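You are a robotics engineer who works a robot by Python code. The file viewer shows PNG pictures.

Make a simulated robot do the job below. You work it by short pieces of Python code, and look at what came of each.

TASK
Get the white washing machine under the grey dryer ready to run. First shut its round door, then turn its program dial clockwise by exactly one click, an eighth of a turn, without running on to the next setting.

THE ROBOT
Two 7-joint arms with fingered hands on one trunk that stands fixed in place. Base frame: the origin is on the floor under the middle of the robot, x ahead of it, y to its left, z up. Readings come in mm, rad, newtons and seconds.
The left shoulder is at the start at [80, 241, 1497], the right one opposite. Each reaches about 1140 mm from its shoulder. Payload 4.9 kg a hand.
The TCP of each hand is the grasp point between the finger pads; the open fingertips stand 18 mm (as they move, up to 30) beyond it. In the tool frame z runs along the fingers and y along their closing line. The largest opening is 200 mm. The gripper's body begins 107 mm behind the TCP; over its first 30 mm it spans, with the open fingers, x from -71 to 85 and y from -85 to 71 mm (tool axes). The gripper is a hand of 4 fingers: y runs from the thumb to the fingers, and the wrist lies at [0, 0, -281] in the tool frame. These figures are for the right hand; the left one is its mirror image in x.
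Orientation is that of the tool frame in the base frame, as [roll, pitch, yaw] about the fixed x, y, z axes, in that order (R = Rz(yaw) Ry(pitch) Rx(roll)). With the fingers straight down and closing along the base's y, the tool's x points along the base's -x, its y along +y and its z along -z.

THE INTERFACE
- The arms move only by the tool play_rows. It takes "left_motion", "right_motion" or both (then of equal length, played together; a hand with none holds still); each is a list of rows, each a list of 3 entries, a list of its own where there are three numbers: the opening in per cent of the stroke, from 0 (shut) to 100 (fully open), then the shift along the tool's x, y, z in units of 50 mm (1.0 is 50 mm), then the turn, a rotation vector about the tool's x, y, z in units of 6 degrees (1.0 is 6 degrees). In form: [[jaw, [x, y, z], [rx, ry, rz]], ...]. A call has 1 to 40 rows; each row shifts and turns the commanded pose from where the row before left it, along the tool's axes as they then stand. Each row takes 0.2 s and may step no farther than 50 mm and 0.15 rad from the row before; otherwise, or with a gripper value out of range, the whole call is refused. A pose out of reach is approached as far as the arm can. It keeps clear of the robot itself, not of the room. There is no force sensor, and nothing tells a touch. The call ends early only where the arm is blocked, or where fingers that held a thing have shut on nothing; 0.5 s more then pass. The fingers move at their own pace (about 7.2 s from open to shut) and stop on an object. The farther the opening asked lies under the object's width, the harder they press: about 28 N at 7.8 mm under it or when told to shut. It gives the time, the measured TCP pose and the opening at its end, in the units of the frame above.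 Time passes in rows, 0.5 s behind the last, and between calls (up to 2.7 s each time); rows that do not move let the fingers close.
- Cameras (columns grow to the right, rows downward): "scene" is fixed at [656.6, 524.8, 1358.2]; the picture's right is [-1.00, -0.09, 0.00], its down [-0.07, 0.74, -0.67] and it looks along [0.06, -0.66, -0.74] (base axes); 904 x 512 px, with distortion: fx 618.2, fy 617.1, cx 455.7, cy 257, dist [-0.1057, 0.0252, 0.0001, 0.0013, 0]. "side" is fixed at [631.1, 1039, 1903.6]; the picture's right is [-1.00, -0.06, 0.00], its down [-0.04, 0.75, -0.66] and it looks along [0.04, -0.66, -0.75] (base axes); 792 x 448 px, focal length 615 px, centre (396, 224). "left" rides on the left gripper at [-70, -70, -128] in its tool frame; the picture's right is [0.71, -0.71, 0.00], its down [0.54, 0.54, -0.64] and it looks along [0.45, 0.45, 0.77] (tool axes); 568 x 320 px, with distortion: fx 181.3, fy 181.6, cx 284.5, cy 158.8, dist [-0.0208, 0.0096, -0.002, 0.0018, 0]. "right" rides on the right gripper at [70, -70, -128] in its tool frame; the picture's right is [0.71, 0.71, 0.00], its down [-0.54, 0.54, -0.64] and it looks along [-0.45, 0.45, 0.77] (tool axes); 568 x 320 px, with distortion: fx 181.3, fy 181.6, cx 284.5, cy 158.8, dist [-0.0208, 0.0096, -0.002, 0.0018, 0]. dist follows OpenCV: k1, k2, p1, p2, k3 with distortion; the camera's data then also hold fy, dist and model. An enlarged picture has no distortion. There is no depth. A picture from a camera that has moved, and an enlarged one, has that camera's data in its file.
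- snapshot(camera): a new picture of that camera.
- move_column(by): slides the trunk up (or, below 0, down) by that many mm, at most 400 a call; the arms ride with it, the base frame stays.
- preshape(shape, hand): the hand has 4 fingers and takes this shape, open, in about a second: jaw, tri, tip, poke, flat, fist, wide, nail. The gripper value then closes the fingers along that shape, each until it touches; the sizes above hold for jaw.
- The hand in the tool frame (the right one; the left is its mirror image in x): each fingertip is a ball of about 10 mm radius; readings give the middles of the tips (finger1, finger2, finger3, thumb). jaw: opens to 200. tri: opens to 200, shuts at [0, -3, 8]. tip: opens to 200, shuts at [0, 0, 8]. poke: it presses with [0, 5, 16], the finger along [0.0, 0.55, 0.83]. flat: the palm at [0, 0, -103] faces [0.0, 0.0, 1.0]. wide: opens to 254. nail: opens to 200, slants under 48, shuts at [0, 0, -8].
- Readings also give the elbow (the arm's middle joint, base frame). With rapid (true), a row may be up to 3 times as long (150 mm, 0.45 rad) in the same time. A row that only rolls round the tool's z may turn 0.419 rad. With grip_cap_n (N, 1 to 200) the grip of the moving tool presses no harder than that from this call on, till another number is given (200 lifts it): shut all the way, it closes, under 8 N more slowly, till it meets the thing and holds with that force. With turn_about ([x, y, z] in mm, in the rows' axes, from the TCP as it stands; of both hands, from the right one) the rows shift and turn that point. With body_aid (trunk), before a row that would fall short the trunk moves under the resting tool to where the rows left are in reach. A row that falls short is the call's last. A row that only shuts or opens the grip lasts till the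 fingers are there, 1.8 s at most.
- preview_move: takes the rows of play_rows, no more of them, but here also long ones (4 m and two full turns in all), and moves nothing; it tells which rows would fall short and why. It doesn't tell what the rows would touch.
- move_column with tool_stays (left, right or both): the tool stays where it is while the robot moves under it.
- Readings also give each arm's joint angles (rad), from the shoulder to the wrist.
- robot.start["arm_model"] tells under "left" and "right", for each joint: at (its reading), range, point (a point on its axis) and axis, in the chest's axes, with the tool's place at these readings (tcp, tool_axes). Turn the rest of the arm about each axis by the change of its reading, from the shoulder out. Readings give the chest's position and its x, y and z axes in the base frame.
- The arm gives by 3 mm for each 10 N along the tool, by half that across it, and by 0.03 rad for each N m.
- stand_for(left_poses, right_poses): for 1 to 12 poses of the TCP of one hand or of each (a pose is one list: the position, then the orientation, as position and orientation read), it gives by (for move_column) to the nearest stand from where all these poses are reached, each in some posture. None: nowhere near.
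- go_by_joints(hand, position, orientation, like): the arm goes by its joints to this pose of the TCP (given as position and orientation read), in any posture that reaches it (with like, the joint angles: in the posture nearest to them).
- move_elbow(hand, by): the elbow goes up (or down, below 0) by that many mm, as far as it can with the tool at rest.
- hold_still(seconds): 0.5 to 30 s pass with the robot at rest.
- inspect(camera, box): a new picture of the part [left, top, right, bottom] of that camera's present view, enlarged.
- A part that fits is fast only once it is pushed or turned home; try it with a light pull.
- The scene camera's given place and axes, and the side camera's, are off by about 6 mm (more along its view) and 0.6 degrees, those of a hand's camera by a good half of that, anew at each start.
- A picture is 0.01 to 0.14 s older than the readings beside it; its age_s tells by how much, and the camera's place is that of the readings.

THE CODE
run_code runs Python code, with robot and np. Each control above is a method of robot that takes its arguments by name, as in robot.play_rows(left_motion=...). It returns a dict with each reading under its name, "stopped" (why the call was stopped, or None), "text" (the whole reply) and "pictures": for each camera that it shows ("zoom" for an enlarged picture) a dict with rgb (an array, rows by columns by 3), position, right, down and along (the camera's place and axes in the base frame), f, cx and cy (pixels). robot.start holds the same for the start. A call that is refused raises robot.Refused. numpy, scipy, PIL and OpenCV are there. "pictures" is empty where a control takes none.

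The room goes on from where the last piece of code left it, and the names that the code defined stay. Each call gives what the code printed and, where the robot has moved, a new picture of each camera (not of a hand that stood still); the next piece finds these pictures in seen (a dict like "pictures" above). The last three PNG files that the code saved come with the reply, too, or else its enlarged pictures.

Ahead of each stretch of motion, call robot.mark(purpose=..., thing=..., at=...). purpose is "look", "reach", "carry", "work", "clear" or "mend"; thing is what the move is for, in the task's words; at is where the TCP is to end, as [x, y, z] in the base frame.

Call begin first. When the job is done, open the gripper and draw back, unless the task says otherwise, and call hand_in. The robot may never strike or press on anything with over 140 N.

Request:
begin()

```text
The code runs in /workdir/runs/start0.
time: 0.0
left_position: [564.1, 166.2, 903.7]
left_orientation: [3.14, -0.001, 3.141]
left_gripper_width: 200.0
left_shape: jaw
left_fingertips: [[-109.4, 0.9, 8.2], [-0.4, 109.3, 8.0], [110.7, -0.1, 7.6], [-0.2, -109.5, 7.8]]
left_joint angles: [-0.122, 0.112, -0.035, 1.873, 0.003, -1.983, 1.73]
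left_elbow: [170.8, 229.1, 1058.8]
right_position: [552.6, -292.0, 914.3]
right_orientation: [-3.141, 0.002, 3.14]
right_gripper_width: 199.7
right_shape: jaw
right_fingertips: [[108.7, -0.2, 8.3], [-0.4, 108.9, 8.5], [-108.8, 0.1, 8.1], [0.0, -109.8, 8.1]]
right_joint angles: [0.351, 0.094, -0.258, 1.927, 0.026, -2.012, -1.653]
right_elbow: [160.4, -259.6, 1054.7]
trunk travel left (down, up): [-515.0, 325.0]
chest position: [5.5, -0.6, 1496.8]
chest axes: [[1.0, 0.0, -0.0031], [0.0, 1.0, 0.0004], [0.0031, -0.0004, 1.0]]
at 0 s; pictures: scene, right, left, side
```

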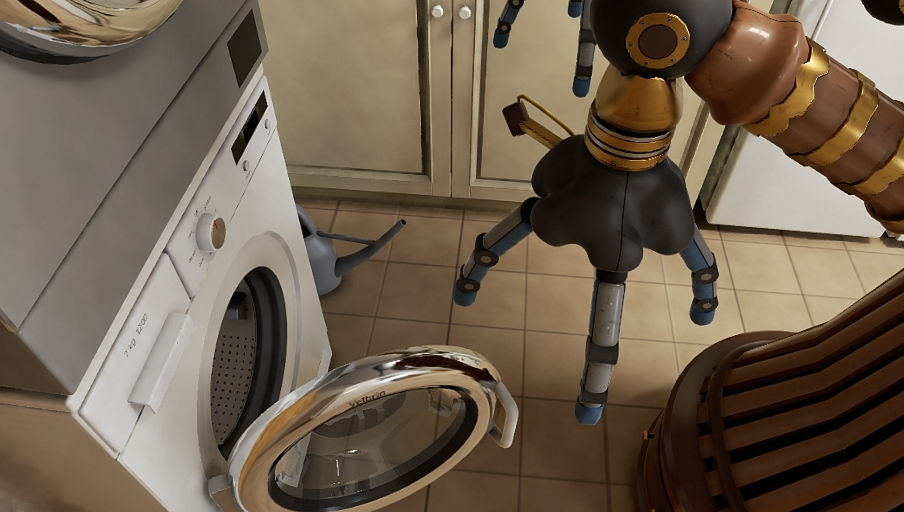

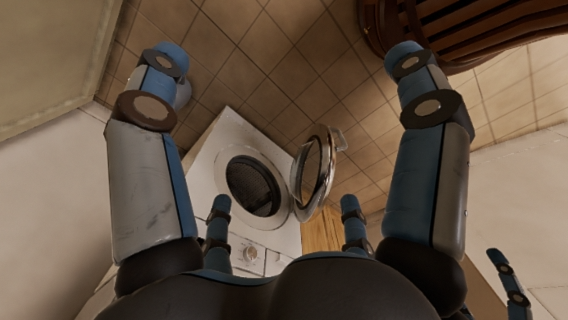

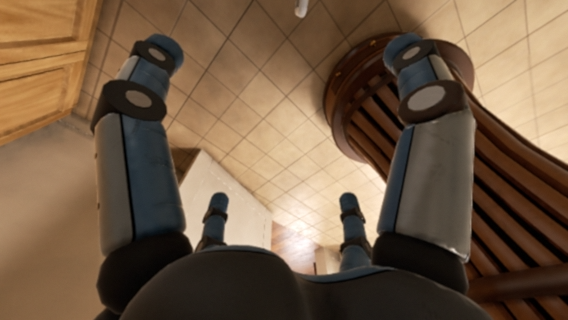

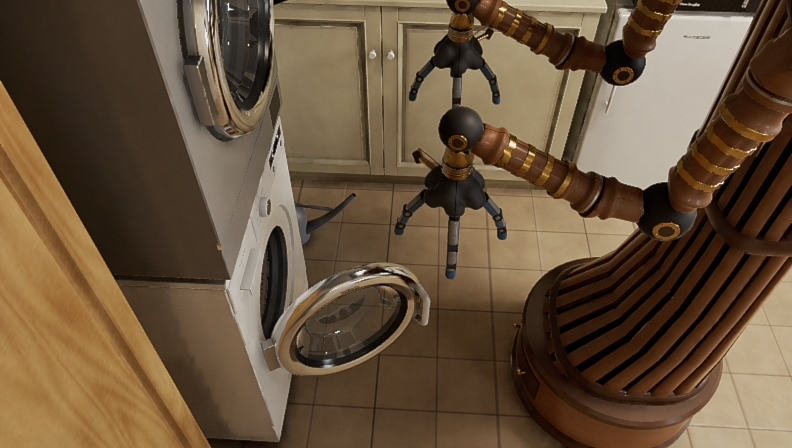

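```python
import numpy as np, cv2
from PIL import Image
S=robot.start
print(S.keys())
for k,p in S['pictures'].items():
    print(k,{a:(b if a!='rgb' else b.shape) for a,b in p.items()})
print(S['arm_model'])
z1=robot.inspect(camera='scene',box=[160,180,270,290])
z2=robot.inspect(camera='side',box=[230,170,310,250])
z3=robot.inspect(camera='right',box=[210,210,300,290])
for z in (z1,z2,z3):
    print({a:(b if a!='rgb' else b.shape) for a,b in z['pictures']['zoom'].items()})
```

```text
dict_keys(['stopped', 'text', 'time', 'left_position', 'left_orientation', 'left_gripper_width', 'left_shape', 'left_fingertips', 'left_joint angles', 'left_elbow', 'right_position', 'right_orientation', 'right_gripper_width', 'right_shape', 'right_fingertips', 'right_joint angles', 'right_elbow', 'trunk travel left (down, up)', 'chest position', 'chest axes', 'pictures', 'arm_model'])
scene {'position': array([ 656.6,  524.8, 1358.2]), 'right': array([-0.9957, -0.0929,  0.    ]), 'down': array([-0.0692,  0.7414, -0.6675]), 'along': array([ 0.062 , -0.6646, -0.7446]), 'f': 618.2, 'cx': 455.7, 'cy': 257.0, 'fy': 617.1, 'dist': array([-1.057e-01,  2.520e-02,  1.000e-04,  1.300e-03,  0.000e+00]), 'model': 'radial', 'age_s': 0.116, 'rgb': (512, 904, 3)}
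right {'position': array([ 483.5, -362.7, 1041. ]), 'right': array([-0.7081,  0.7061, -0.0014]), 'down': array([0.5399, 0.5427, 0.6434]), 'along': array([ 0.455 ,  0.4548, -0.7655]), 'f': 181.3, 'cx': 284.5, 'cy': 158.8, 'fy': 181.6, 'dist': array([-0.0208,  0.0096, -0.002 ,  0.0018,  0.    ]), 'model': 'radial', 'age_s': 0.11, 'rgb': (320, 568, 3)}
left {'position': array([ 633.3,   94.8, 1030.6]), 'right': array([-7.068e-01, -7.074e-01, -1.000e-04]), 'down': array([-0.5411,  0.5407,  0.6441]), 'along': array([-0.4557,  0.4554, -0.7648]), 'f': 181.3, 'cx': 284.5, 'cy': 158.8, 'fy': 181.6, 'dist': array([-0.0208,  0.0096, -0.002 ,  0.0018,  0.    ]), 'model': 'radial', 'age_s': 0.126, 'rgb': (320, 568, 3)}
side {'position': array([ 631.1, 1039. , 1903.6]), 'right': array([-0.9983, -0.0577,  0.    ]), 'down': array([-0.0432,  0.7484, -0.6619]), 'along': array([ 0.0382, -0.6608, -0.7496]), 'f': 615.4, 'cx': 396.0, 'cy': 224.0, 'age_s': 0.117, 'rgb': (448, 792, 3)}
{'left': {'at': [-0.12147, 0.11257, -0.0356, 1.87309, 0.00401, -1.98339, 1.72945], 'range': [[-1.8675, 1.8675], [-1.15192, 2.16421], [-2.56563, 2.56563], [0.03491, 2.56563], [-2.86234, 2.86234], [-2.00713, 2.00713], [-3.00197, 3.00197]], 'point': [[75.0, 241.5, 110.6], [75.3, 241.5, 0.3], [90.7, 239.6, -133.0], [167.1, 228.8, -439.1], [303.0, 207.2, -423.4], [556.3, 166.7, -309.5], [556.7, 166.7, -379.5]], 'axis': [[-0.0031, 0.0004, 1.0], [-0.1213, -0.9926, 0.0], [-0.1146, 0.014, 0.9933], [-0.1563, -0.9877, -0.0041], [-0.9025, 0.1445, -0.4058], [-0.1579, -0.9875, -0.0005], [-0.0052, 0.0003, 1.0]], 'slides': [False, False, False, False, False, False, False], 'tcp': [557.8, 166.6, -590.2], 'tool_axes': [[-1.0, -0.0001, -0.0052], [-0.0001, 1.0, -0.0003], [0.0052, -0.0003, -1.0]]}, 'right': {'at': [0.35168, 0.0939, -0.25901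, 1.92649, 0.0267, -2.01184, -1.65283], 'range': [[-1.8675, 1.8675], [-1.15192, 2.16421], [-2.56563, 2.56563], [0.03491, 2.56563], [-2.86234, 2.86234], [-2.00713, 2.00713], [-3.00197, 3.00197]], 'point': [[75.0, -240.3, 110.8], [75.3, -240.4, 0.5], [87.5, -244.8, -133.1], [157.1, -258.7, -440.7], [293.5, -271.1, -420.6], [545.4, -291.8, -298.7], [546.0, -291.9, -368.6]], 'axis': [[0.0031, -0.0004, -1.0], [-0.3444, -0.9388, -0.0007], [0.0911, -0.0326, -0.9953], [-0.0936, -0.9953, 0.0241], [0.8976, -0.0739, 0.4345], [-0.0821, -0.9966, 0.0], [0.0084, -0.0007, -1.0]], 'slides': [False, False, False, False, False, False, False], 'tcp': [547.8, -292.0, -579.4], 'tool_axes': [[-1.0, 0.0001, -0.0084], [0.0001, 1.0, -0.0007], [0.0084, -0.0007, -1.0]]}}
{'position': array([ 656.6,  524.8, 1358.2]), 'right': array([-0.9957, -0.0929,  0.    ]), 'down': array([-0.0692,  0.7414, -0.6675]), 'along': array([ 0.062 , -0.6646, -0.7446]), 'f': 2802.0, 'cx': 1566.7, 'cy': 359.2, 'age_s': 0.116, 'rgb': (513, 904, 3)}
{'position': array([ 631.1, 1039. , 1903.6]), 'right': array([-0.9983, -0.0577,  0.    ]), 'down': array([-0.0432,  0.7484, -0.6619]), 'along': array([ 0.0382, -0.6608, -0.7496]), 'f': 3446.4, 'cx': 1101.6, 'cy': 302.4, 'age_s': 0.117, 'rgb': (448, 792, 3)}
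{'position': array([ 483.5, -362.7, 1041. ]), 'right': array([-0.7081,  0.7061, -0.0014]), 'down': array([0.5399, 0.5427, 0.6434]), 'along': array([ 0.455 ,  0.4548, -0.7655]), 'f': 707.0, 'cx': 401.6, 'cy': -200.1, 'age_s': 0.11, 'rgb': (319, 568, 3)}
at 0 s; pictures: 002_zoom.png, 003_zoom.png, 004_zoom.png
```

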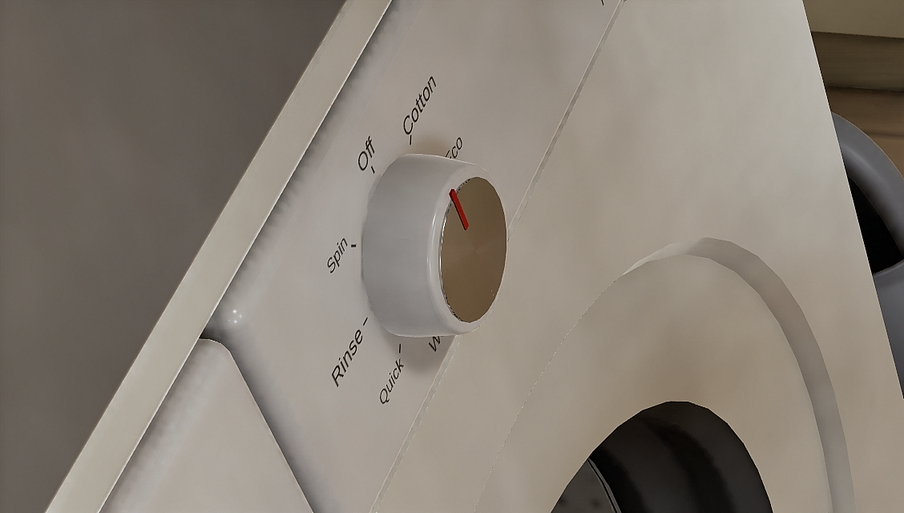

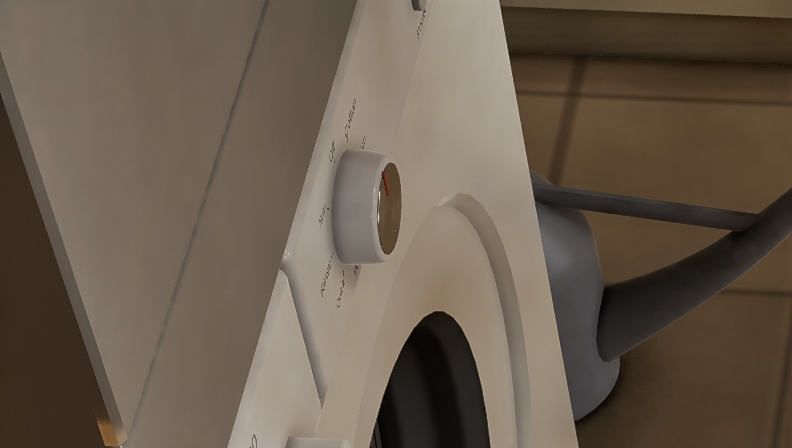

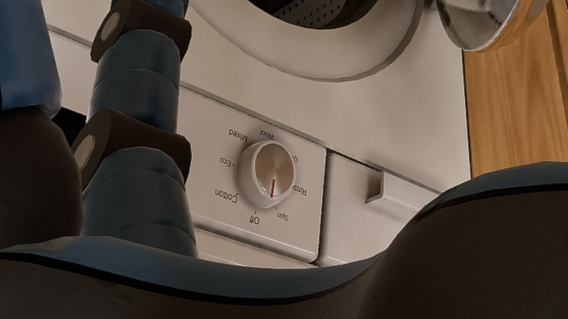

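```python
def ray(p,uv):
    u,v=uv
    fx=p['f'];fy=p.get('fy',fx)
    if 'dist' in p:
        K=np.array([[fx,0,p['cx']],[0,fy,p['cy']],[0,0,1]])
        x,y=cv2.undistortPoints(np.array([[[u,v]]],float),K,np.array(p['dist']))[0,0]
    else: x,y=(u-p['cx'])/fx,(v-p['cy'])/fy
    d=x*np.array(p['right'])+y*np.array(p['down'])+np.array(p['along'])
    return np.array(p['position'],float),d/np.linalg.norm(d)
def proj(p,P):
    P=np.atleast_2d(np.array(P,float))-np.array(p['position'])
    c=np.stack([P@np.array(p['right']),P@np.array(p['down']),P@np.array(p['along'])],1)
    fx=p['f'];fy=p.get('fy',fx)
    K=np.array([[fx,0,p['cx']],[0,fy,p['cy']],[0,0,1]])
    return cv2.projectPoints(c,np.zeros(3),np.zeros(3),K,np.array(p.get('dist',np.zeros(5)),float))[0][:,0]
def tri(*obs):
    A=np.zeros((3,3));b=np.zeros(3);rs=[]
    for p,uv in obs:
        o,d=ray(p,uv);M=np.eye(3)-np.outer(d,d);A+=M;b+=M@o;rs.append((o,M))
    X=np.linalg.solve(A,b)
    return X.round(1),[round(float(np.linalg.norm(M@(X-o))),1) for o,M in rs]
Z1,Z2,Z3=[z['pictures']['zoom'] for z in (z1,z2,z3)]
print('dial face',tri((Z1,(473,250)),(Z2,(390,208)),(Z3,(274,170))))
print('red inner',tri((Z1,(466,228)),(Z2,(387,194)),(Z3,(274,179))))
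print('red outer',tri((Z1,(452,191)),(Z2,(383,171)),(Z3,(272,198))))
print('off tick',tri((Z1,(373,170)),(Z3,(255,212))))
print('spin tick',tri((Z1,(353,245)),(Z3,(276,208))))
print('drawer corner top',tri((Z1,(202,338)),(Z2,(281,267)),(Z3,(316,263))))
Z4=robot.inspect(camera='scene',box=[190,320,540,512])['pictures']['zoom']
Z5=robot.inspect(camera='side',box=[230,240,450,390])['pictures']['zoom']
Z6=robot.inspect(camera='right',box=[200,110,360,240])['pictures']['zoom']
```

```text
dial face (array([1011. ,    8. ,  783.4]), [8.3, 5.1, 3.2])
red inner (array([1010.4,    7.9,  791.7]), [8.6, 4.4, 4.3])
red outer (array([1009.8,    8.2,  806.7]), [8.5, 4.4, 4.2])
off tick (array([1031.7,    6.3,  813.8]), [6.3, 6.3])
spin tick (array([1031.8,   27.1,  805.4]), [6.5, 6.5])
drawer corner top (array([1037.3,   86.1,  830.1]), [8.7, 7.3, 1.9])
at 0 s; pictures: 005_zoom.png, 006_zoom.png, 007_zoom.png
```

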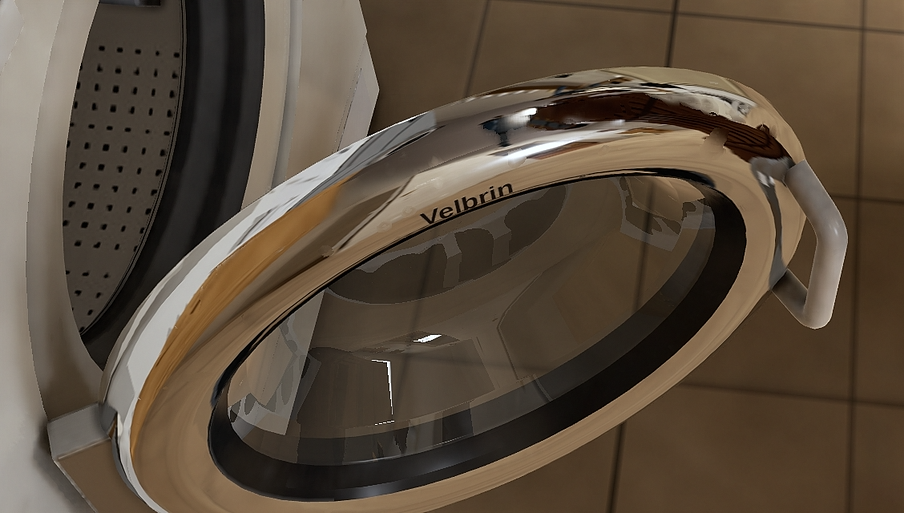

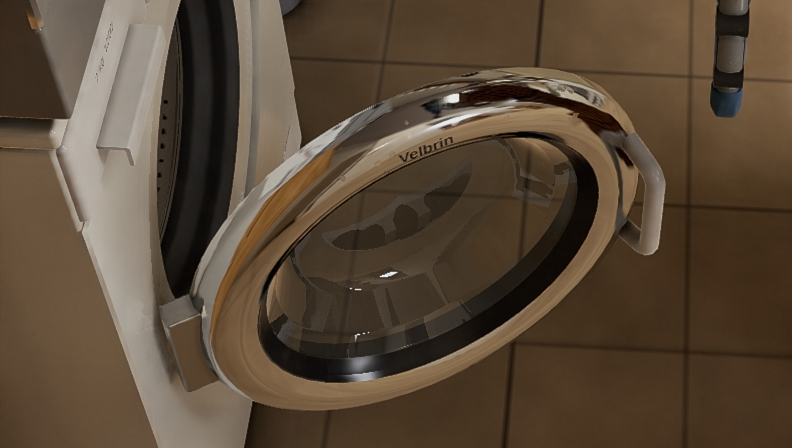

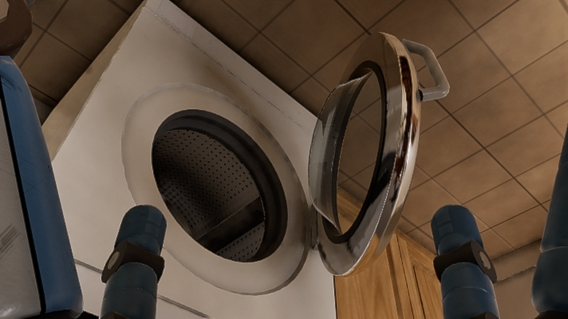

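```python
print('handle top',tri((Z4,(832,228)),(Z5,(655,180)),(Z6,(443,92))))
print('handle bot',tri((Z4,(816,316)),(Z5,(648,246)),(Z6,(427,50))))
print('handle top root',tri((Z4,(797,172)),(Z5,(630,140)),(Z6,(421,95))))
Z7=robot.inspect(camera='right',box=[270,170,330,230])['pictures']['zoom']
Z8=robot.inspect(camera='right',box=[300,110,360,170])['pictures']['zoom']
Z9=robot.inspect(camera='side',box=[200,260,330,448])['pictures']['zoom']
```

```text
handle top (array([607.4,  72.9, 506. ]), [8.0, 7.3, 1.1])
handle bot (array([608.1,  72.6, 388.8]), [8.2, 4.1, 4.3])
handle top root (array([630.8,  42.9, 521. ]), [6.5, 5.0, 1.6])
at 0 s; pictures: 008_zoom.png, 009_zoom.png, 010_zoom.png
```

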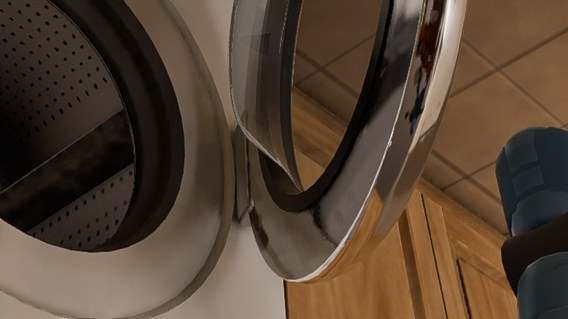

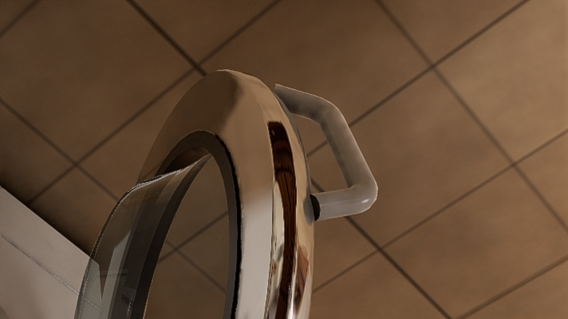

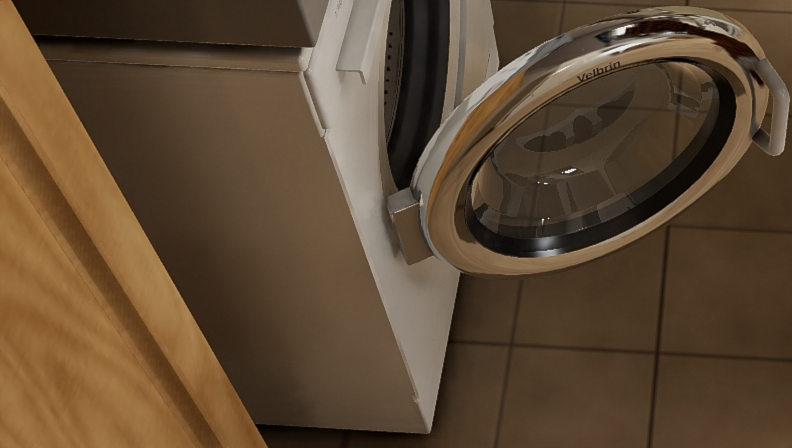

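```python
from scipy.spatial.transform import Rotation as Rot
from PIL import ImageDraw
def Rm(o): return Rot.from_euler('xyz',o).as_matrix()
def tips(r,h): return np.array(r[h+'_position'])+np.array(r[h+'_fingertips'])@Rm(r[h+'_orientation']).T
TL=tips(S,'left');TR=tips(S,'right')
print(TL,TR)
def over(p,pts,name,r=None,lines=(),sc=1):
    im=Image.fromarray(p['rgb']).resize((p['rgb'].shape[1]*sc,p['rgb'].shape[0]*sc),Image.LANCZOS);d=ImageDraw.Draw(im)
    for P in pts:
        u,v=(proj(p,P)[0])*sc
        rr=3 if r is None else r*p['f']/((np.array(P)-p['position'])@p['along'])*sc
        d.ellipse([u-rr,v-rr,u+rr,v+rr],outline=(255,0,0))
    for L in lines:
        d.line([tuple(q) for q in proj(p,L)*sc],fill=(0,255,0))
    im.save(name)
A=robot.inspect(camera='scene',box=[440,260,740,440])['pictures']['zoom'];over(A,TL,'a.png',10)
B=robot.inspect(camera='scene',box=[460,0,640,110])['pictures']['zoom'];over(B,TR,'b.png',10)
C=robot.inspect(camera='side',box=[380,80,530,290])['pictures']['zoom'];over(C,np.vstack([TL,TR]),'c.png',10,sc=2)
print(proj(A,TL),proj(B,TR),proj(C,np.vstack([TL,TR]))*2)
```

```text
[[673.49226866 167.04822704 895.3920479 ]
 [564.55695832 275.51235098 895.87369102]
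 [453.39242255 166.17771552 896.21055416]
 [564.22713736  56.71246699 895.72541839]] [[ 443.91662862 -292.03182414  905.78273673]
 [ 553.19055959 -183.10585913  905.73627865]
 [ 661.41599612 -292.07810672  906.41755821]
 [ 552.44118891 -401.80466754  906.26509085]]
[[117.98183089 115.87888541]
 [458.28201026 431.77730472]
 [775.32947039 160.88328401]
 [425.53894614 -92.24765809]] [[930.56644216 257.43166387]
 [599.92943345 432.23276978]
 [246.01958312 222.84416071]
 [572.65994365  76.52986741]] [[555.93524511 639.86490422]
 [770.92638845 820.09009716]
 [991.53662753 656.50406554]
 [771.37773433 492.39795408]
 [967.47153646  83.51832158]
 [790.99798189 190.28417656]
 [615.25205732  70.19594015]
 [790.38581412 -27.49299098]]
at 0 s; pictures: a.png, b.png, c.png
```

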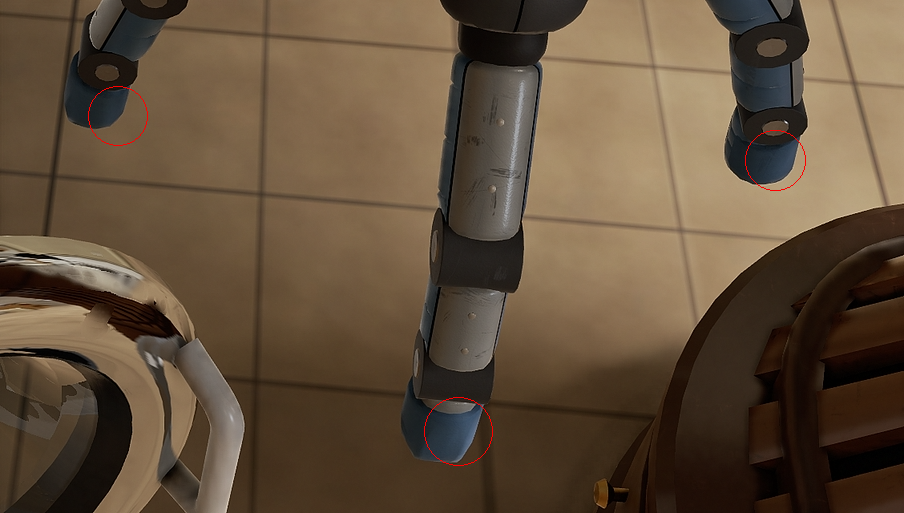

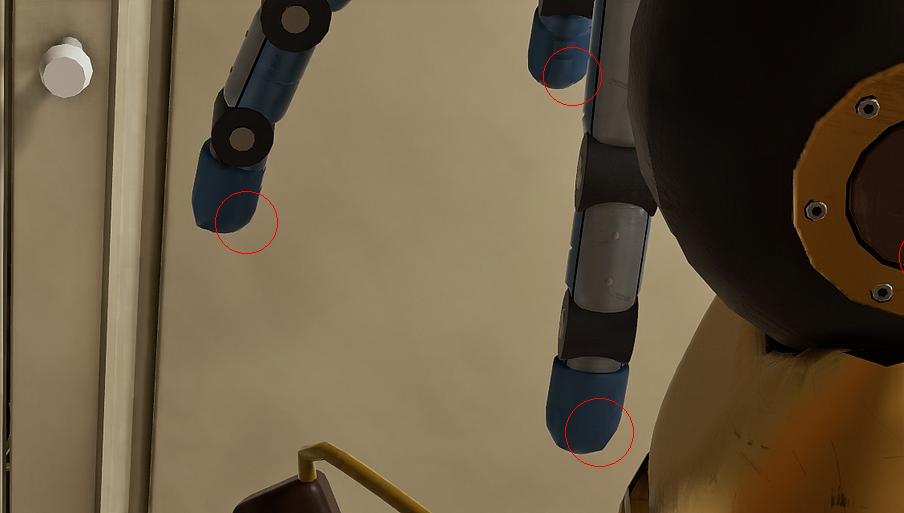

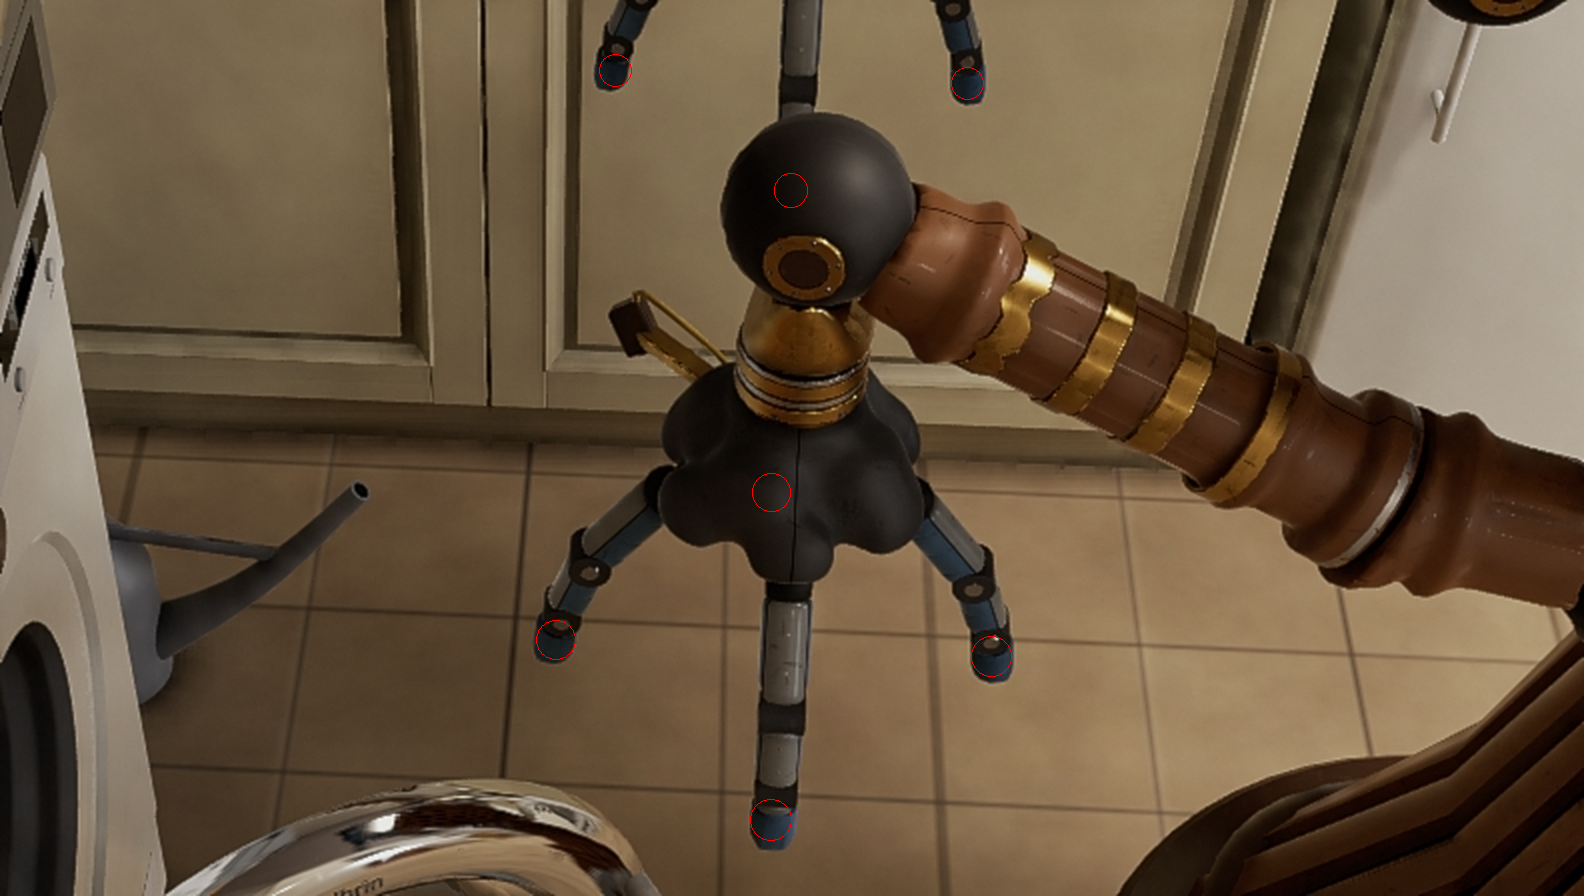

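```python
P0=S['pictures']
def rect(p,O,U,V,nu,nv):
    uu,vv=np.meshgrid(np.arange(nu),np.arange(nv))
    X=np.array(O)+uu.reshape(-1,1)*np.array(U)+vv.reshape(-1,1)*np.array(V)
    q=proj(p,X).reshape(nv,nu,2).astype(np.float32)
    ok=((X-p['position'])@p['along']>0).reshape(nv,nu)
    q[~ok]=-10
    return cv2.remap(p['rgb'],q[...,0],q[...,1],cv2.INTER_CUBIC)
ims=[rect(P0[c],[1200,-1000,0],[-2,0,0],[0,2,0],600,750) for c in ('scene','side','right')]
Image.fromarray(np.clip(np.hstack(ims)*1.6,0,255).astype(np.uint8)).save('a.png')
```

```text
at 0 s; pictures: a.png
```

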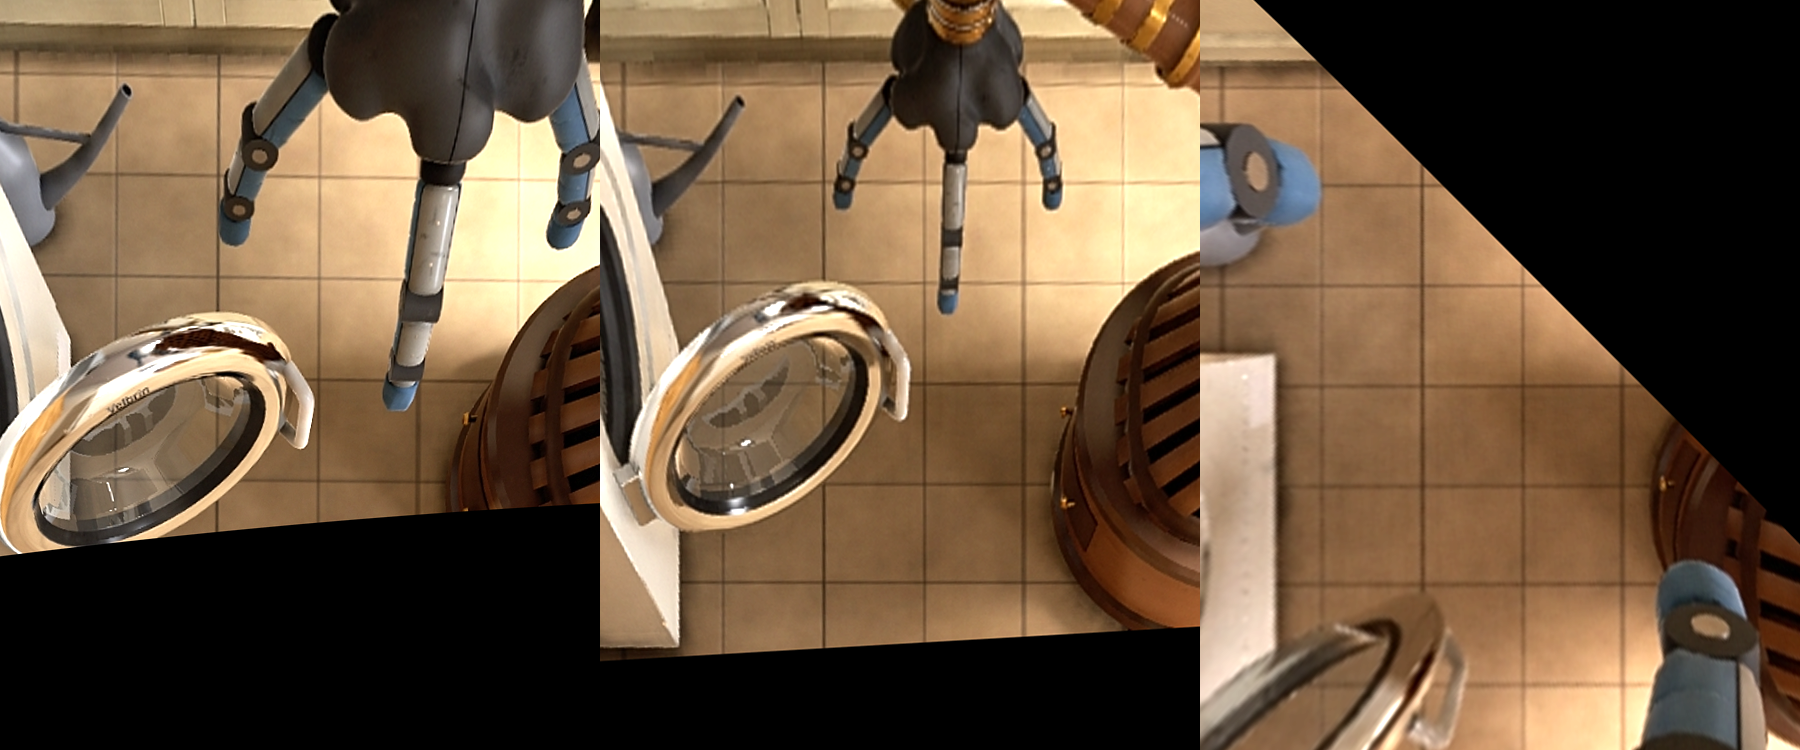

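```python
from scipy.optimize import least_squares
from scipy.ndimage import gaussian_filter1d as gf
def corner(ci,u,v):
    g=ims[ci].astype(float).mean(2)
    w=g[v-14:v+15,u-14:u+15]
    out=[]
    for ax in (0,1):
        s=w.mean(ax);s=gf(s,1)-gf(s,5);i=np.argmin(s[5:-5])+5
        out.append(i-14+0.5*(s[i-1]-s[i+1])/(s[i-1]-2*s[i]+s[i+1]))
    return np.array([1200-2*(u+out[0]),-1000+2*(v+out[1]),0])
cl={0:[(115,174),(217,176),(217,74),(115,275),(217,277),(319,279),(319,178),(319,380),(319,481),(420,483),(520,282),(520,181)],
1:[(123,184),(223,85),(324,184),(324,284),(424,284),(424,384),(324,384),(324,483),(424,483),(224,583),(324,583),(424,583),(124,583),(123,284),(524,184)],
2:[(122,285),(222,285),(122,385),(222,385),(322,385),(122,485),(222,485),(322,485),(422,485),(322,585),(422,585),(322,685),(122,585)]}
cams=['scene','side','right']
obs=[] # cam, pic, uv, key, sigma_px
for ci,L in cl.items():
    for u,v in L:
        X=corner(ci,u,v);key=('t',round((X[0]-755)/200),round((X[1]+30)/200))
        obs.append((ci,P0[cams[ci]],proj(P0[cams[ci]],X)[0],key,0.4))
for pic,ci,sc,L in ((A,0,1,[(TL[0],(95,99)),(TL[1],(438,429)),(TL[2],(759,154))]),(B,0,1,[(TR[1],(583,420)),(TR[2],(223,203)),(TR[3],(557,61))]),
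  (C,1,2,[(TL[0],(555,644)),(TL[1],(771,831)),(TL[2],(992,664)),(TR[0],(967,88)),(TR[2],(611,75))])):
    for X,uv in L: obs.append((ci,pic,np.array(uv)/sc,('k',X),4 if ci==0 else 1.5))
feat={'face':[(0,Z1,(473,250)),(1,Z2,(390,208)),(2,Z3,(274,170))],
'rin':[(0,Z1,(466,228)),(1,Z2,(387,194)),(2,Z3,(274,179))],
'rout':[(0,Z1,(452,191)),(1,Z2,(383,171)),(2,Z3,(272,198))],
'off':[(0,Z1,(373,170)),(2,Z3,(255,212))],
'spin':[(0,Z1,(353,245)),(2,Z3,(276,208))],
'htop':[(0,Z4,(832,228)),(1,Z5,(655,180)),(2,Z8,(364,196))],
'hbot':[(0,Z4,(816,316)),(1,Z5,(648,246)),(2,Z8,(328,112))]}
for k,L in feat.items():
    for ci,pic,uv in L: obs.append((ci,pic,np.array(uv),('f',k),(8 if k[0]=='h' else (1 if ci==2 else 2))))
fk=list(feat)
def corr(p,c):
    q=dict(p);R=Rot.from_rotvec(c[3:]).as_matrix()
    q['position']=p['position']+c[:3]
    for a in('right','down','along'):q[a]=R@p[a]
    return q
def res(x):
    cs=x[:18].reshape(3,6);tx,ty,ts,ta=x[18:22];F=x[22:].reshape(-1,3);r=[]
    for ci,pic,uv,key,s in obs:
        if key[0]=='t':
            a,b=key[1]*ts,key[2]*ts;X=[tx+a*np.cos(ta)-b*np.sin(ta),ty+a*np.sin(ta)+b*np.cos(ta),0]
        elif key[0]=='k':X=key[1]
        else:X=F[fk.index(key[1])]
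        r+=list((proj(corr(pic,cs[ci]),X)[0]-uv)/s)
    for ci,m in enumerate((1,1,.55)):
        r+=list(cs[ci,:3]/(5*m))+list(cs[ci,3:]/(0.008*m))
    return np.array(r)
x0=np.concatenate([np.zeros(18),[755,-30,200,0]]+[tri(*[(p,uv) for _,p,uv in feat[k]])[0] for k in fk])
sol=least_squares(res,x0,x_scale='jac',loss='soft_l1')
np.set_printoptions(suppress=True,precision=4)
CS=sol.x[:18].reshape(3,6);print(CS,sol.x[18:22],np.sqrt(np.mean(sol.fun**2)))
for k,X in zip(fk,sol.x[22:].reshape(-1,3)):print(k,X.round(1))
sc_=lambda p:corr(p,CS[0]);sd_=lambda p:corr(p,CS[1]);rt_=lambda p:corr(p,CS[2])
print('hinge block top corners')
for a,b in (((48,421),(160,306)),((55,459),(168,327)),((107,440),(199,314)),((97,403),(187,295))):
    print(tri((sc_(Z4),a),(sd_(Z5),b)))
print('V',tri((sc_(Z4),(431,224)),(sd_(Z5),(406,162))),'n',tri((sc_(Z4),(513,190)),(sd_(Z5),(453,143))))
```

```text
[[-2.1252 -2.1988 -4.3118  0.0036  0.0118  0.0018]
 [ 6.05   -4.2034  4.7877  0.002   0.0038 -0.0028]
 [-1.4224 -5.6769  1.8452 -0.0011  0.0064 -0.0032]] [748.7181 -36.7786 200.0798  -0.0021] 1.2884144165345914
face [1008.8    3.2  777.1]
rin [1008.5    2.9  785.4]
rout [1008.     3.2  800.5]
off [1029.     2.6  806. ]
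spin [1029.1   23.5  797.6]
htop [601.6  68.7 501.2]
hbot [602.5  71.3 386.7]
hinge block top corners
(array([1028.8,  228.5,  500.6]), [0.7, 0.7])
(array([1018.3,  247.5,  498.6]), [0.7, 0.7])
(array([992.7, 235.6, 502.1]), [0.3, 0.3])
(array([1008.3,  213.6,  495.1]), [0.1, 0.1])
V (array([813.4, 157.3, 634.4]), [0.7, 0.7]) n (array([777.1, 127.2, 622.2]), [0.6, 0.6])
at 0 s; pictures: none, as the robot has not moved
```

```python
def fitc(sets,x0,fixyaw=None):
    def r(x):
        c=x[:3];yaw=x[3] if fixyaw is None else fixyaw;n=np.array([np.cos(yaw),np.sin(yaw),0]);o_=[]
        for p,L in sets:
            for uv in L:
                o,d=ray(p,uv);X=o+d*((c-o)@n)/(d@n);o_.append(np.linalg.norm(X-c)-x[4])
        return np.array(o_)
    s=least_squares(r,x0,loss='soft_l1');return s.x,np.sqrt(np.mean(s.fun**2))
L4=[(208,440),(222,380),(262,325),(340,268),(420,228),(520,192),(600,172),(680,170),(730,195),(745,240),(725,305),(670,365),(600,415),(500,462),(400,492),(320,501),(250,492),(218,470)]
L5=[(258,330),(270,285),(310,228),(380,178),(450,148),(520,132),(570,145),(598,190),(590,240),(550,298),(480,350),(400,378),(330,382),(280,368)]
dx,e=fitc([(sc_(Z4),L4),(sd_(Z5),L5)],[800,140,445,2.1,160]);print(dx,np.degrees(dx[3]),e)
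L6=[(122,145),(130,107),(160,86),(195,84),(240,108),(280,150),(305,205),(309,245),(295,280),(260,294),(215,284),(130,185)]
def onx(p,uv,x):
    o,d=ray(p,uv);return o+d*(x-o[0])/d[0]
for x in (1030,1040):
    Q=np.array([onx(rt_(Z6),uv,x) for uv in L6]+[onx(sc_(Z1),uv,x) for uv in [(700,238),(780,268),(830,360),(855,500),(540,380)]])
    s=least_squares(lambda c:np.hypot(Q[:,1]-c[0],Q[:,2]-c[1])-c[2],[0,445,230]);print(x,s.x,s.fun.round(0))
def circ(c,yaw,r,n=60):
    t=np.linspace(0,2*np.pi,n)[:,None];u=np.array([-np.sin(yaw),np.cos(yaw),0])
    return np.array(c)+r*np.cos(t)*u+r*np.sin(t)*np.array([0,0,1])
n=np.array([np.cos(dx[3]),np.sin(dx[3]),0])
Ls=[circ(dx[:3],dx[3],dx[4]),circ(dx[:3]+5*n,dx[3],200),circ(dx[:3]-35*n,dx[3],225)]
over(sc_(Z4),[],'a.png',lines=Ls);over(sd_(Z5),[],'b.png',lines=Ls);over(rt_(Z6),[],'c.png',lines=Ls,sc=2)
```

```text
[800.4833 131.5967 429.2103   2.0796 177.477 ] 119.15100001125217 4.646412910436301
1030 [ -5.5676 449.3178 226.1786] [-2.  3.  1.  6. -3. -5. -3.  3.  6. -0. -3. -5. -2.  1.  2. -1.  1.]
1040 [ -4.5482 436.9887 232.8927] [ -9.  -5.  -7.  -1.  -7.  -5.  -1.   7.   9.   1.  -4. -11.   0.  10.
  16.  16.  -8.]
at 0 s; pictures: a.png, b.png, c.png
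```

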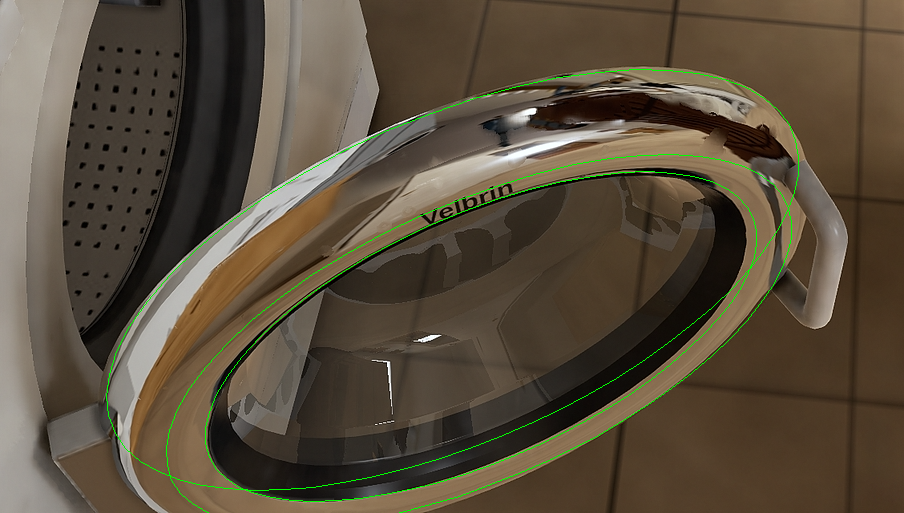

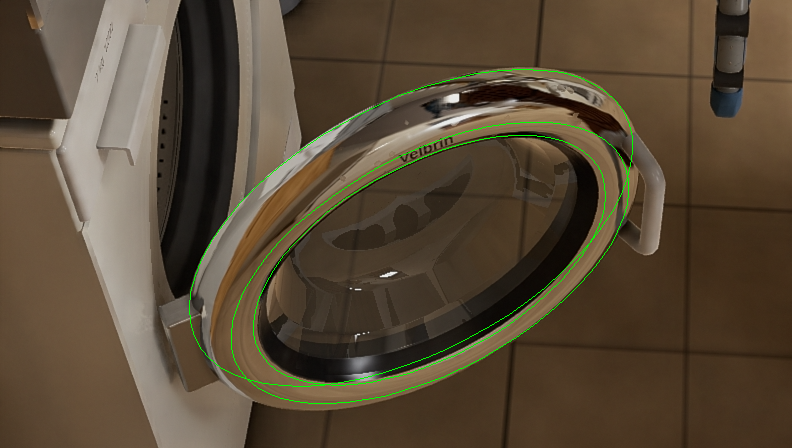

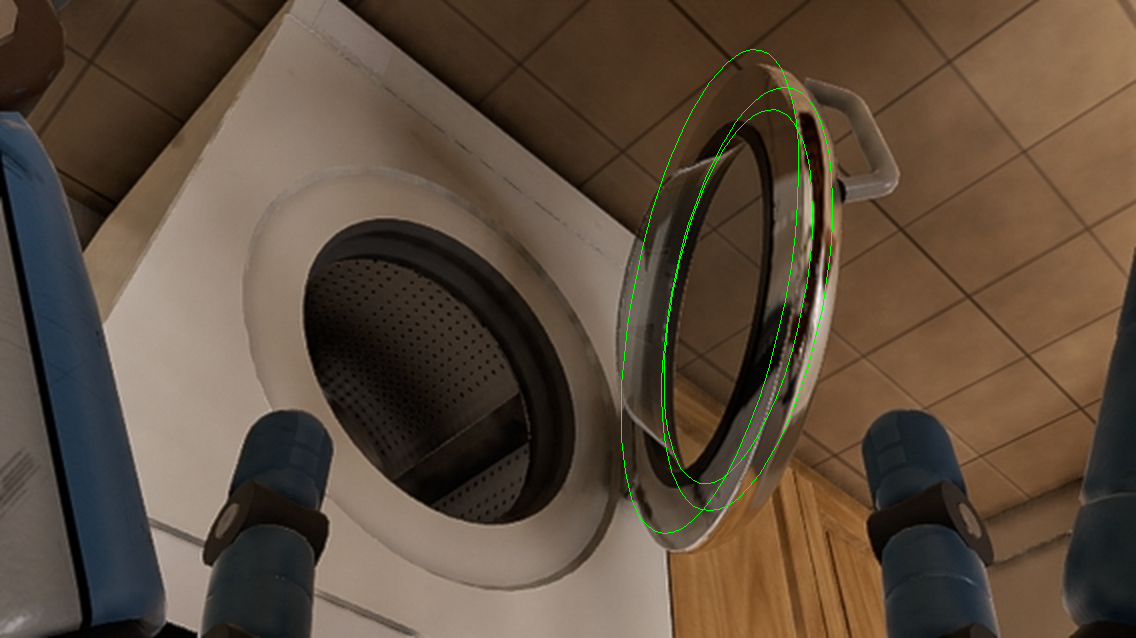

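```python
from scipy.spatial.transform import Slerp
H=np.array([1018.,235.,0])
def doorpt(th,u,n,z):
    t=np.radians(th);return H+u*np.array([-np.sin(t),-np.cos(t),0])+n*np.array([-np.cos(t),np.sin(t),0])+[0,0,z]
def Rtool(yaw,tilt,roll=0):
    return (Rot.from_euler('z',yaw,degrees=True)*Rot.from_euler('y',90+tilt,degrees=True)*Rot.from_euler('z',roll,degrees=True)).as_matrix()
def pushpose(th,n):
    R=Rtool(-14-31*th/61,22);return doorpt(th,379,n,584)-8*R[:,2],R
def seg(a,b,N,ease=True):
    s=np.arange(1,N+1)/N
    if ease:s=0.5*s+0.5*(3*s**2-2*s**3)
    sl=Slerp([0,1],Rot.from_matrix([a[1],b[1]]))
    return [(a[0]+(b[0]-a[0])*t,sl(min(t,1)).as_matrix()) for t in s]
def rows(cur,poses,jaw):
    out=[];p,R=cur
    for i,(q,Q) in enumerate(poses):
        j=jaw[i] if hasattr(jaw,'__len__') else jaw
        out.append([float(j),(R.T@(q-p)/50).tolist(),(np.degrees(Rot.from_matrix(R.T@Q).as_rotvec())/6).tolist()]);p,R=q,Q
    return out
def pose(r,h='left'):return np.array(r[h+'_position'],float),Rm(r[h+'_orientation'])
def p6(P):return list(map(float,P[0]))+Rot.from_matrix(P[1]).as_euler('xyz').tolist()
cur=pose(S)
pre=pushpose(61,85);hi=(pre[0]+[0,0,400],pre[1])
print(pre[0],pushpose(0,40)[0])
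r1=rows(cur,seg(cur,hi,14),0)
print(max(np.linalg.norm(r[2]) for r in r1)*6)
print(robot.preview_move(left_motion=r1)['text'])
print(robot.stand_for(left_poses=[p6(pre),p6(pushpose(30,40)),p6(pushpose(0,15)),p6((np.array([1005,3,777.]),Rtool(0,0,-22))),p6((np.array([1005,3,777.]),Rtool(0,0,25)))])['text'])
```

```text
[640.0654 130.8448 586.9969] [ 970.8029 -142.2056  586.9969]
7.120808833668168
every row is in reach
left fingertips at the last pose, as now bent (base frame): [[673.0, 97.0, 1086.0], [721.0, 204.0, 984.0], [615.0, 155.0, 882.0], [566.0, 48.0, 984.0]]
by: -500.0
at 0 s; pictures: scene, side
```

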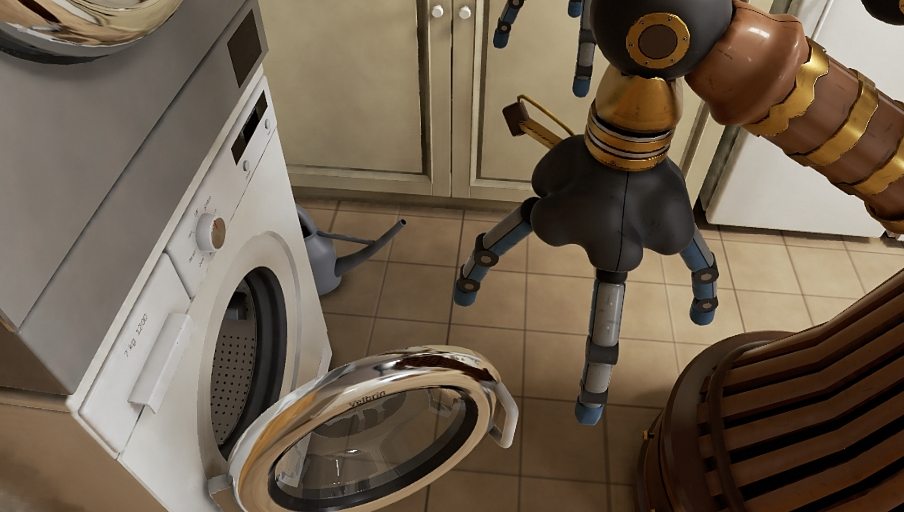

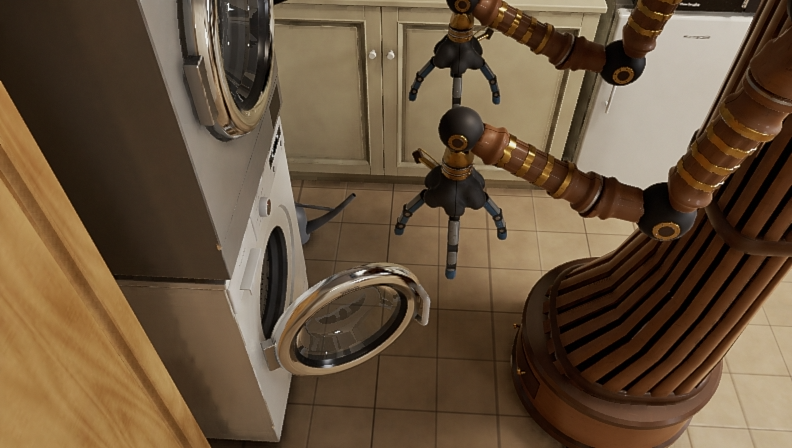

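```python
D0=np.array([1005,3,777.])
for dz in (400,450,500):
    up=lambda P:(P[0]+[0,0,dz],P[1])
    path=[up(pre)]+[up(pushpose(t,40)) for t in (55,40,25,10,0)]+[up(pushpose(0,15)),up(pushpose(0,5)),up((D0-[80,0,0],Rtool(0,0,-22))),up((D0,Rtool(0,0,-22))),up((D0,Rtool(0,0,25)))]
    print(dz,robot.preview_move(left_motion=rows(cur,path,0))['text'])
for nm,P in (('pre',pre),('end',pushpose(0,15)),('dial',(D0,Rtool(0,0,0)))):
    print(nm,robot.stand_for(left_poses=[p6(P)])['text'])
```

```text
400 every row is in reach
left fingertips at the last pose, as now bent (base frame): [[1011.0, -43.0, 1277.0], [1011.0, 103.0, 1224.0], [1011.0, 50.0, 1078.0], [1011.0, -96.0, 1131.0]]
450 every row is in reach
left fingertips at the last pose, as now bent (base frame): [[1011.0, -43.0, 1327.0], [1011.0, 104.0, 1274.0], [1011.0, 50.0, 1128.0], [1011.0, -96.0, 1181.0]]
500 every row is in reach
left fingertips at the last pose, as now bent (base frame): [[1011.0, -42.0, 1377.0], [1011.0, 104.0, 1324.0], [1011.0, 50.0, 1178.0], [1011.0, -96.0, 1231.0]]
pre by: -300.0
end by: -500.0
solution.py:74: UserWarning: Gimbal lock detected. Setting third angle to zero since it is not possible to uniquely determine all angles.
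dial by: -500.0
at 0 s; pictures: scene, side
```

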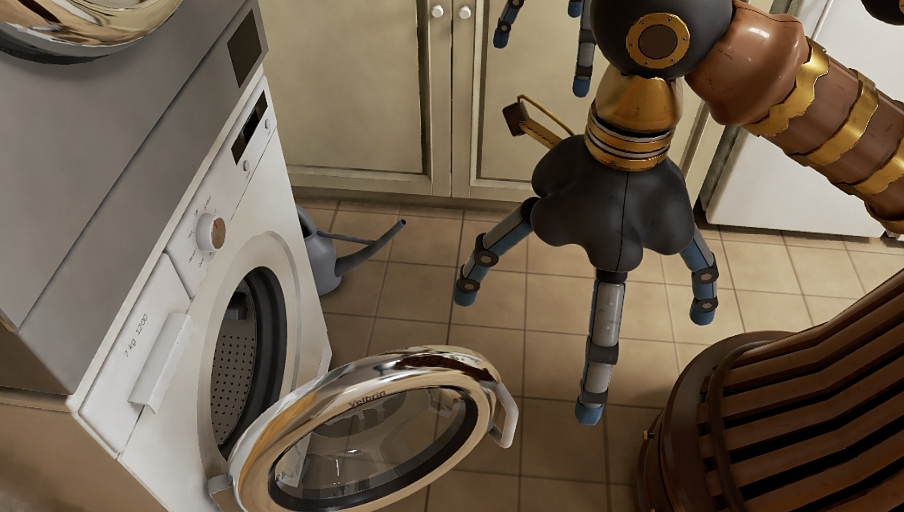

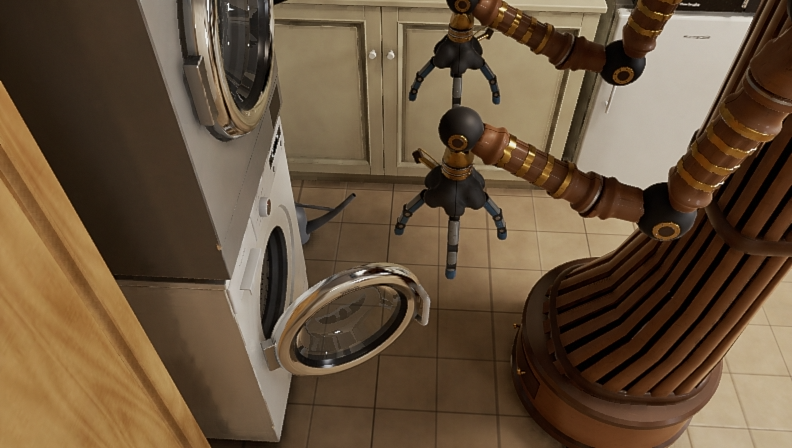

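```python
robot.mark(purpose='reach',thing='round door of the washing machine',at=pre[0].round().tolist())
r=robot.play_rows(left_motion=r1);print(r['text'])
if r['stopped'] is None and np.linalg.norm(pose(r)[0]-hi[0])<8:
    r=robot.move_column(by=-400);print(r['text'])
```

```text
time: 4.0
left_position: [638.6, 131.1, 987.1]
left_orientation: [-3.141, 1.188, 2.354]
left_gripper_width: 95.8
left_shape: jaw
left_fingertips: [[-56.0, 0.2, 8.0], [-0.4, 56.4, 8.2], [56.5, 0.0, 7.7], [0.1, -60.0, 7.8]]
left_joint angles: [0.012, -0.171, 0.159, 1.944, 1.037, -1.098, 0.466]
left_elbow: [44.2, 246.9, 1046.5]
right_position: [552.6, -291.9, 914.6]
right_orientation: [-3.141, 0.002, 3.14]
right_gripper_width: 199.7
right_shape: jaw
right_fingertips: [[108.7, -0.2, 8.3], [-0.4, 108.9, 8.5], [-108.8, 0.1, 8.1], [0.0, -109.8, 8.1]]
right_joint angles: [0.351, 0.096, -0.258, 1.923, 0.028, -2.012, -1.653]
right_elbow: [160.4, -259.6, 1053.8]
left joints allow a turn about the tool's z of: [3.491, -2.443]
trunk travel left (down, up): [-515.0, 325.0]
chest position: [4.1, -0.3, 1497.0]
chest axes: [[1.0, 0.0, -0.0026], [0.0, 1.0, 0.0001], [0.0026, -0.0001, 1.0]]
time: 9.6
left_position: [638.7, 130.5, 587.8]
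left_orientation: [-3.141, 1.188, 2.354]
left_gripper_width: 0.0
left_shape: jaw
left_fingertips: [[-11.5, -1.1, 9.3], [0.1, 10.7, 8.6], [11.2, -1.9, 9.0], [-0.4, -12.2, 9.4]]
left_joint angles: [0.009, -0.168, 0.164, 1.946, 1.035, -1.1, 0.469]
left_elbow: [46.2, 244.7, 650.0]
right_position: [553.9, -291.3, 514.8]
right_orientation: [-3.141, 0.002, 3.14]
right_gripper_width: 199.7
right_shape: jaw
right_fingertips: [[108.7, -0.2, 8.3], [-0.4, 108.9, 8.5], [-108.8, 0.1, 8.1], [0.0, -109.8, 8.1]]
right_joint angles: [0.34, 0.098, -0.248, 1.923, 0.026, -2.014, -1.651]
right_elbow: [162.5, -262.4, 653.4]
trunk travel left (down, up): [-115.0, 725.0]
chest position: [3.8, 1.0, 1095.5]
chest axes: [[1.0, 0.0, -0.0026], [0.0, 1.0, 0.0001], [0.0026, -0.0001, 1.0]]
at 10 s; pictures: scene, right, left, side
```

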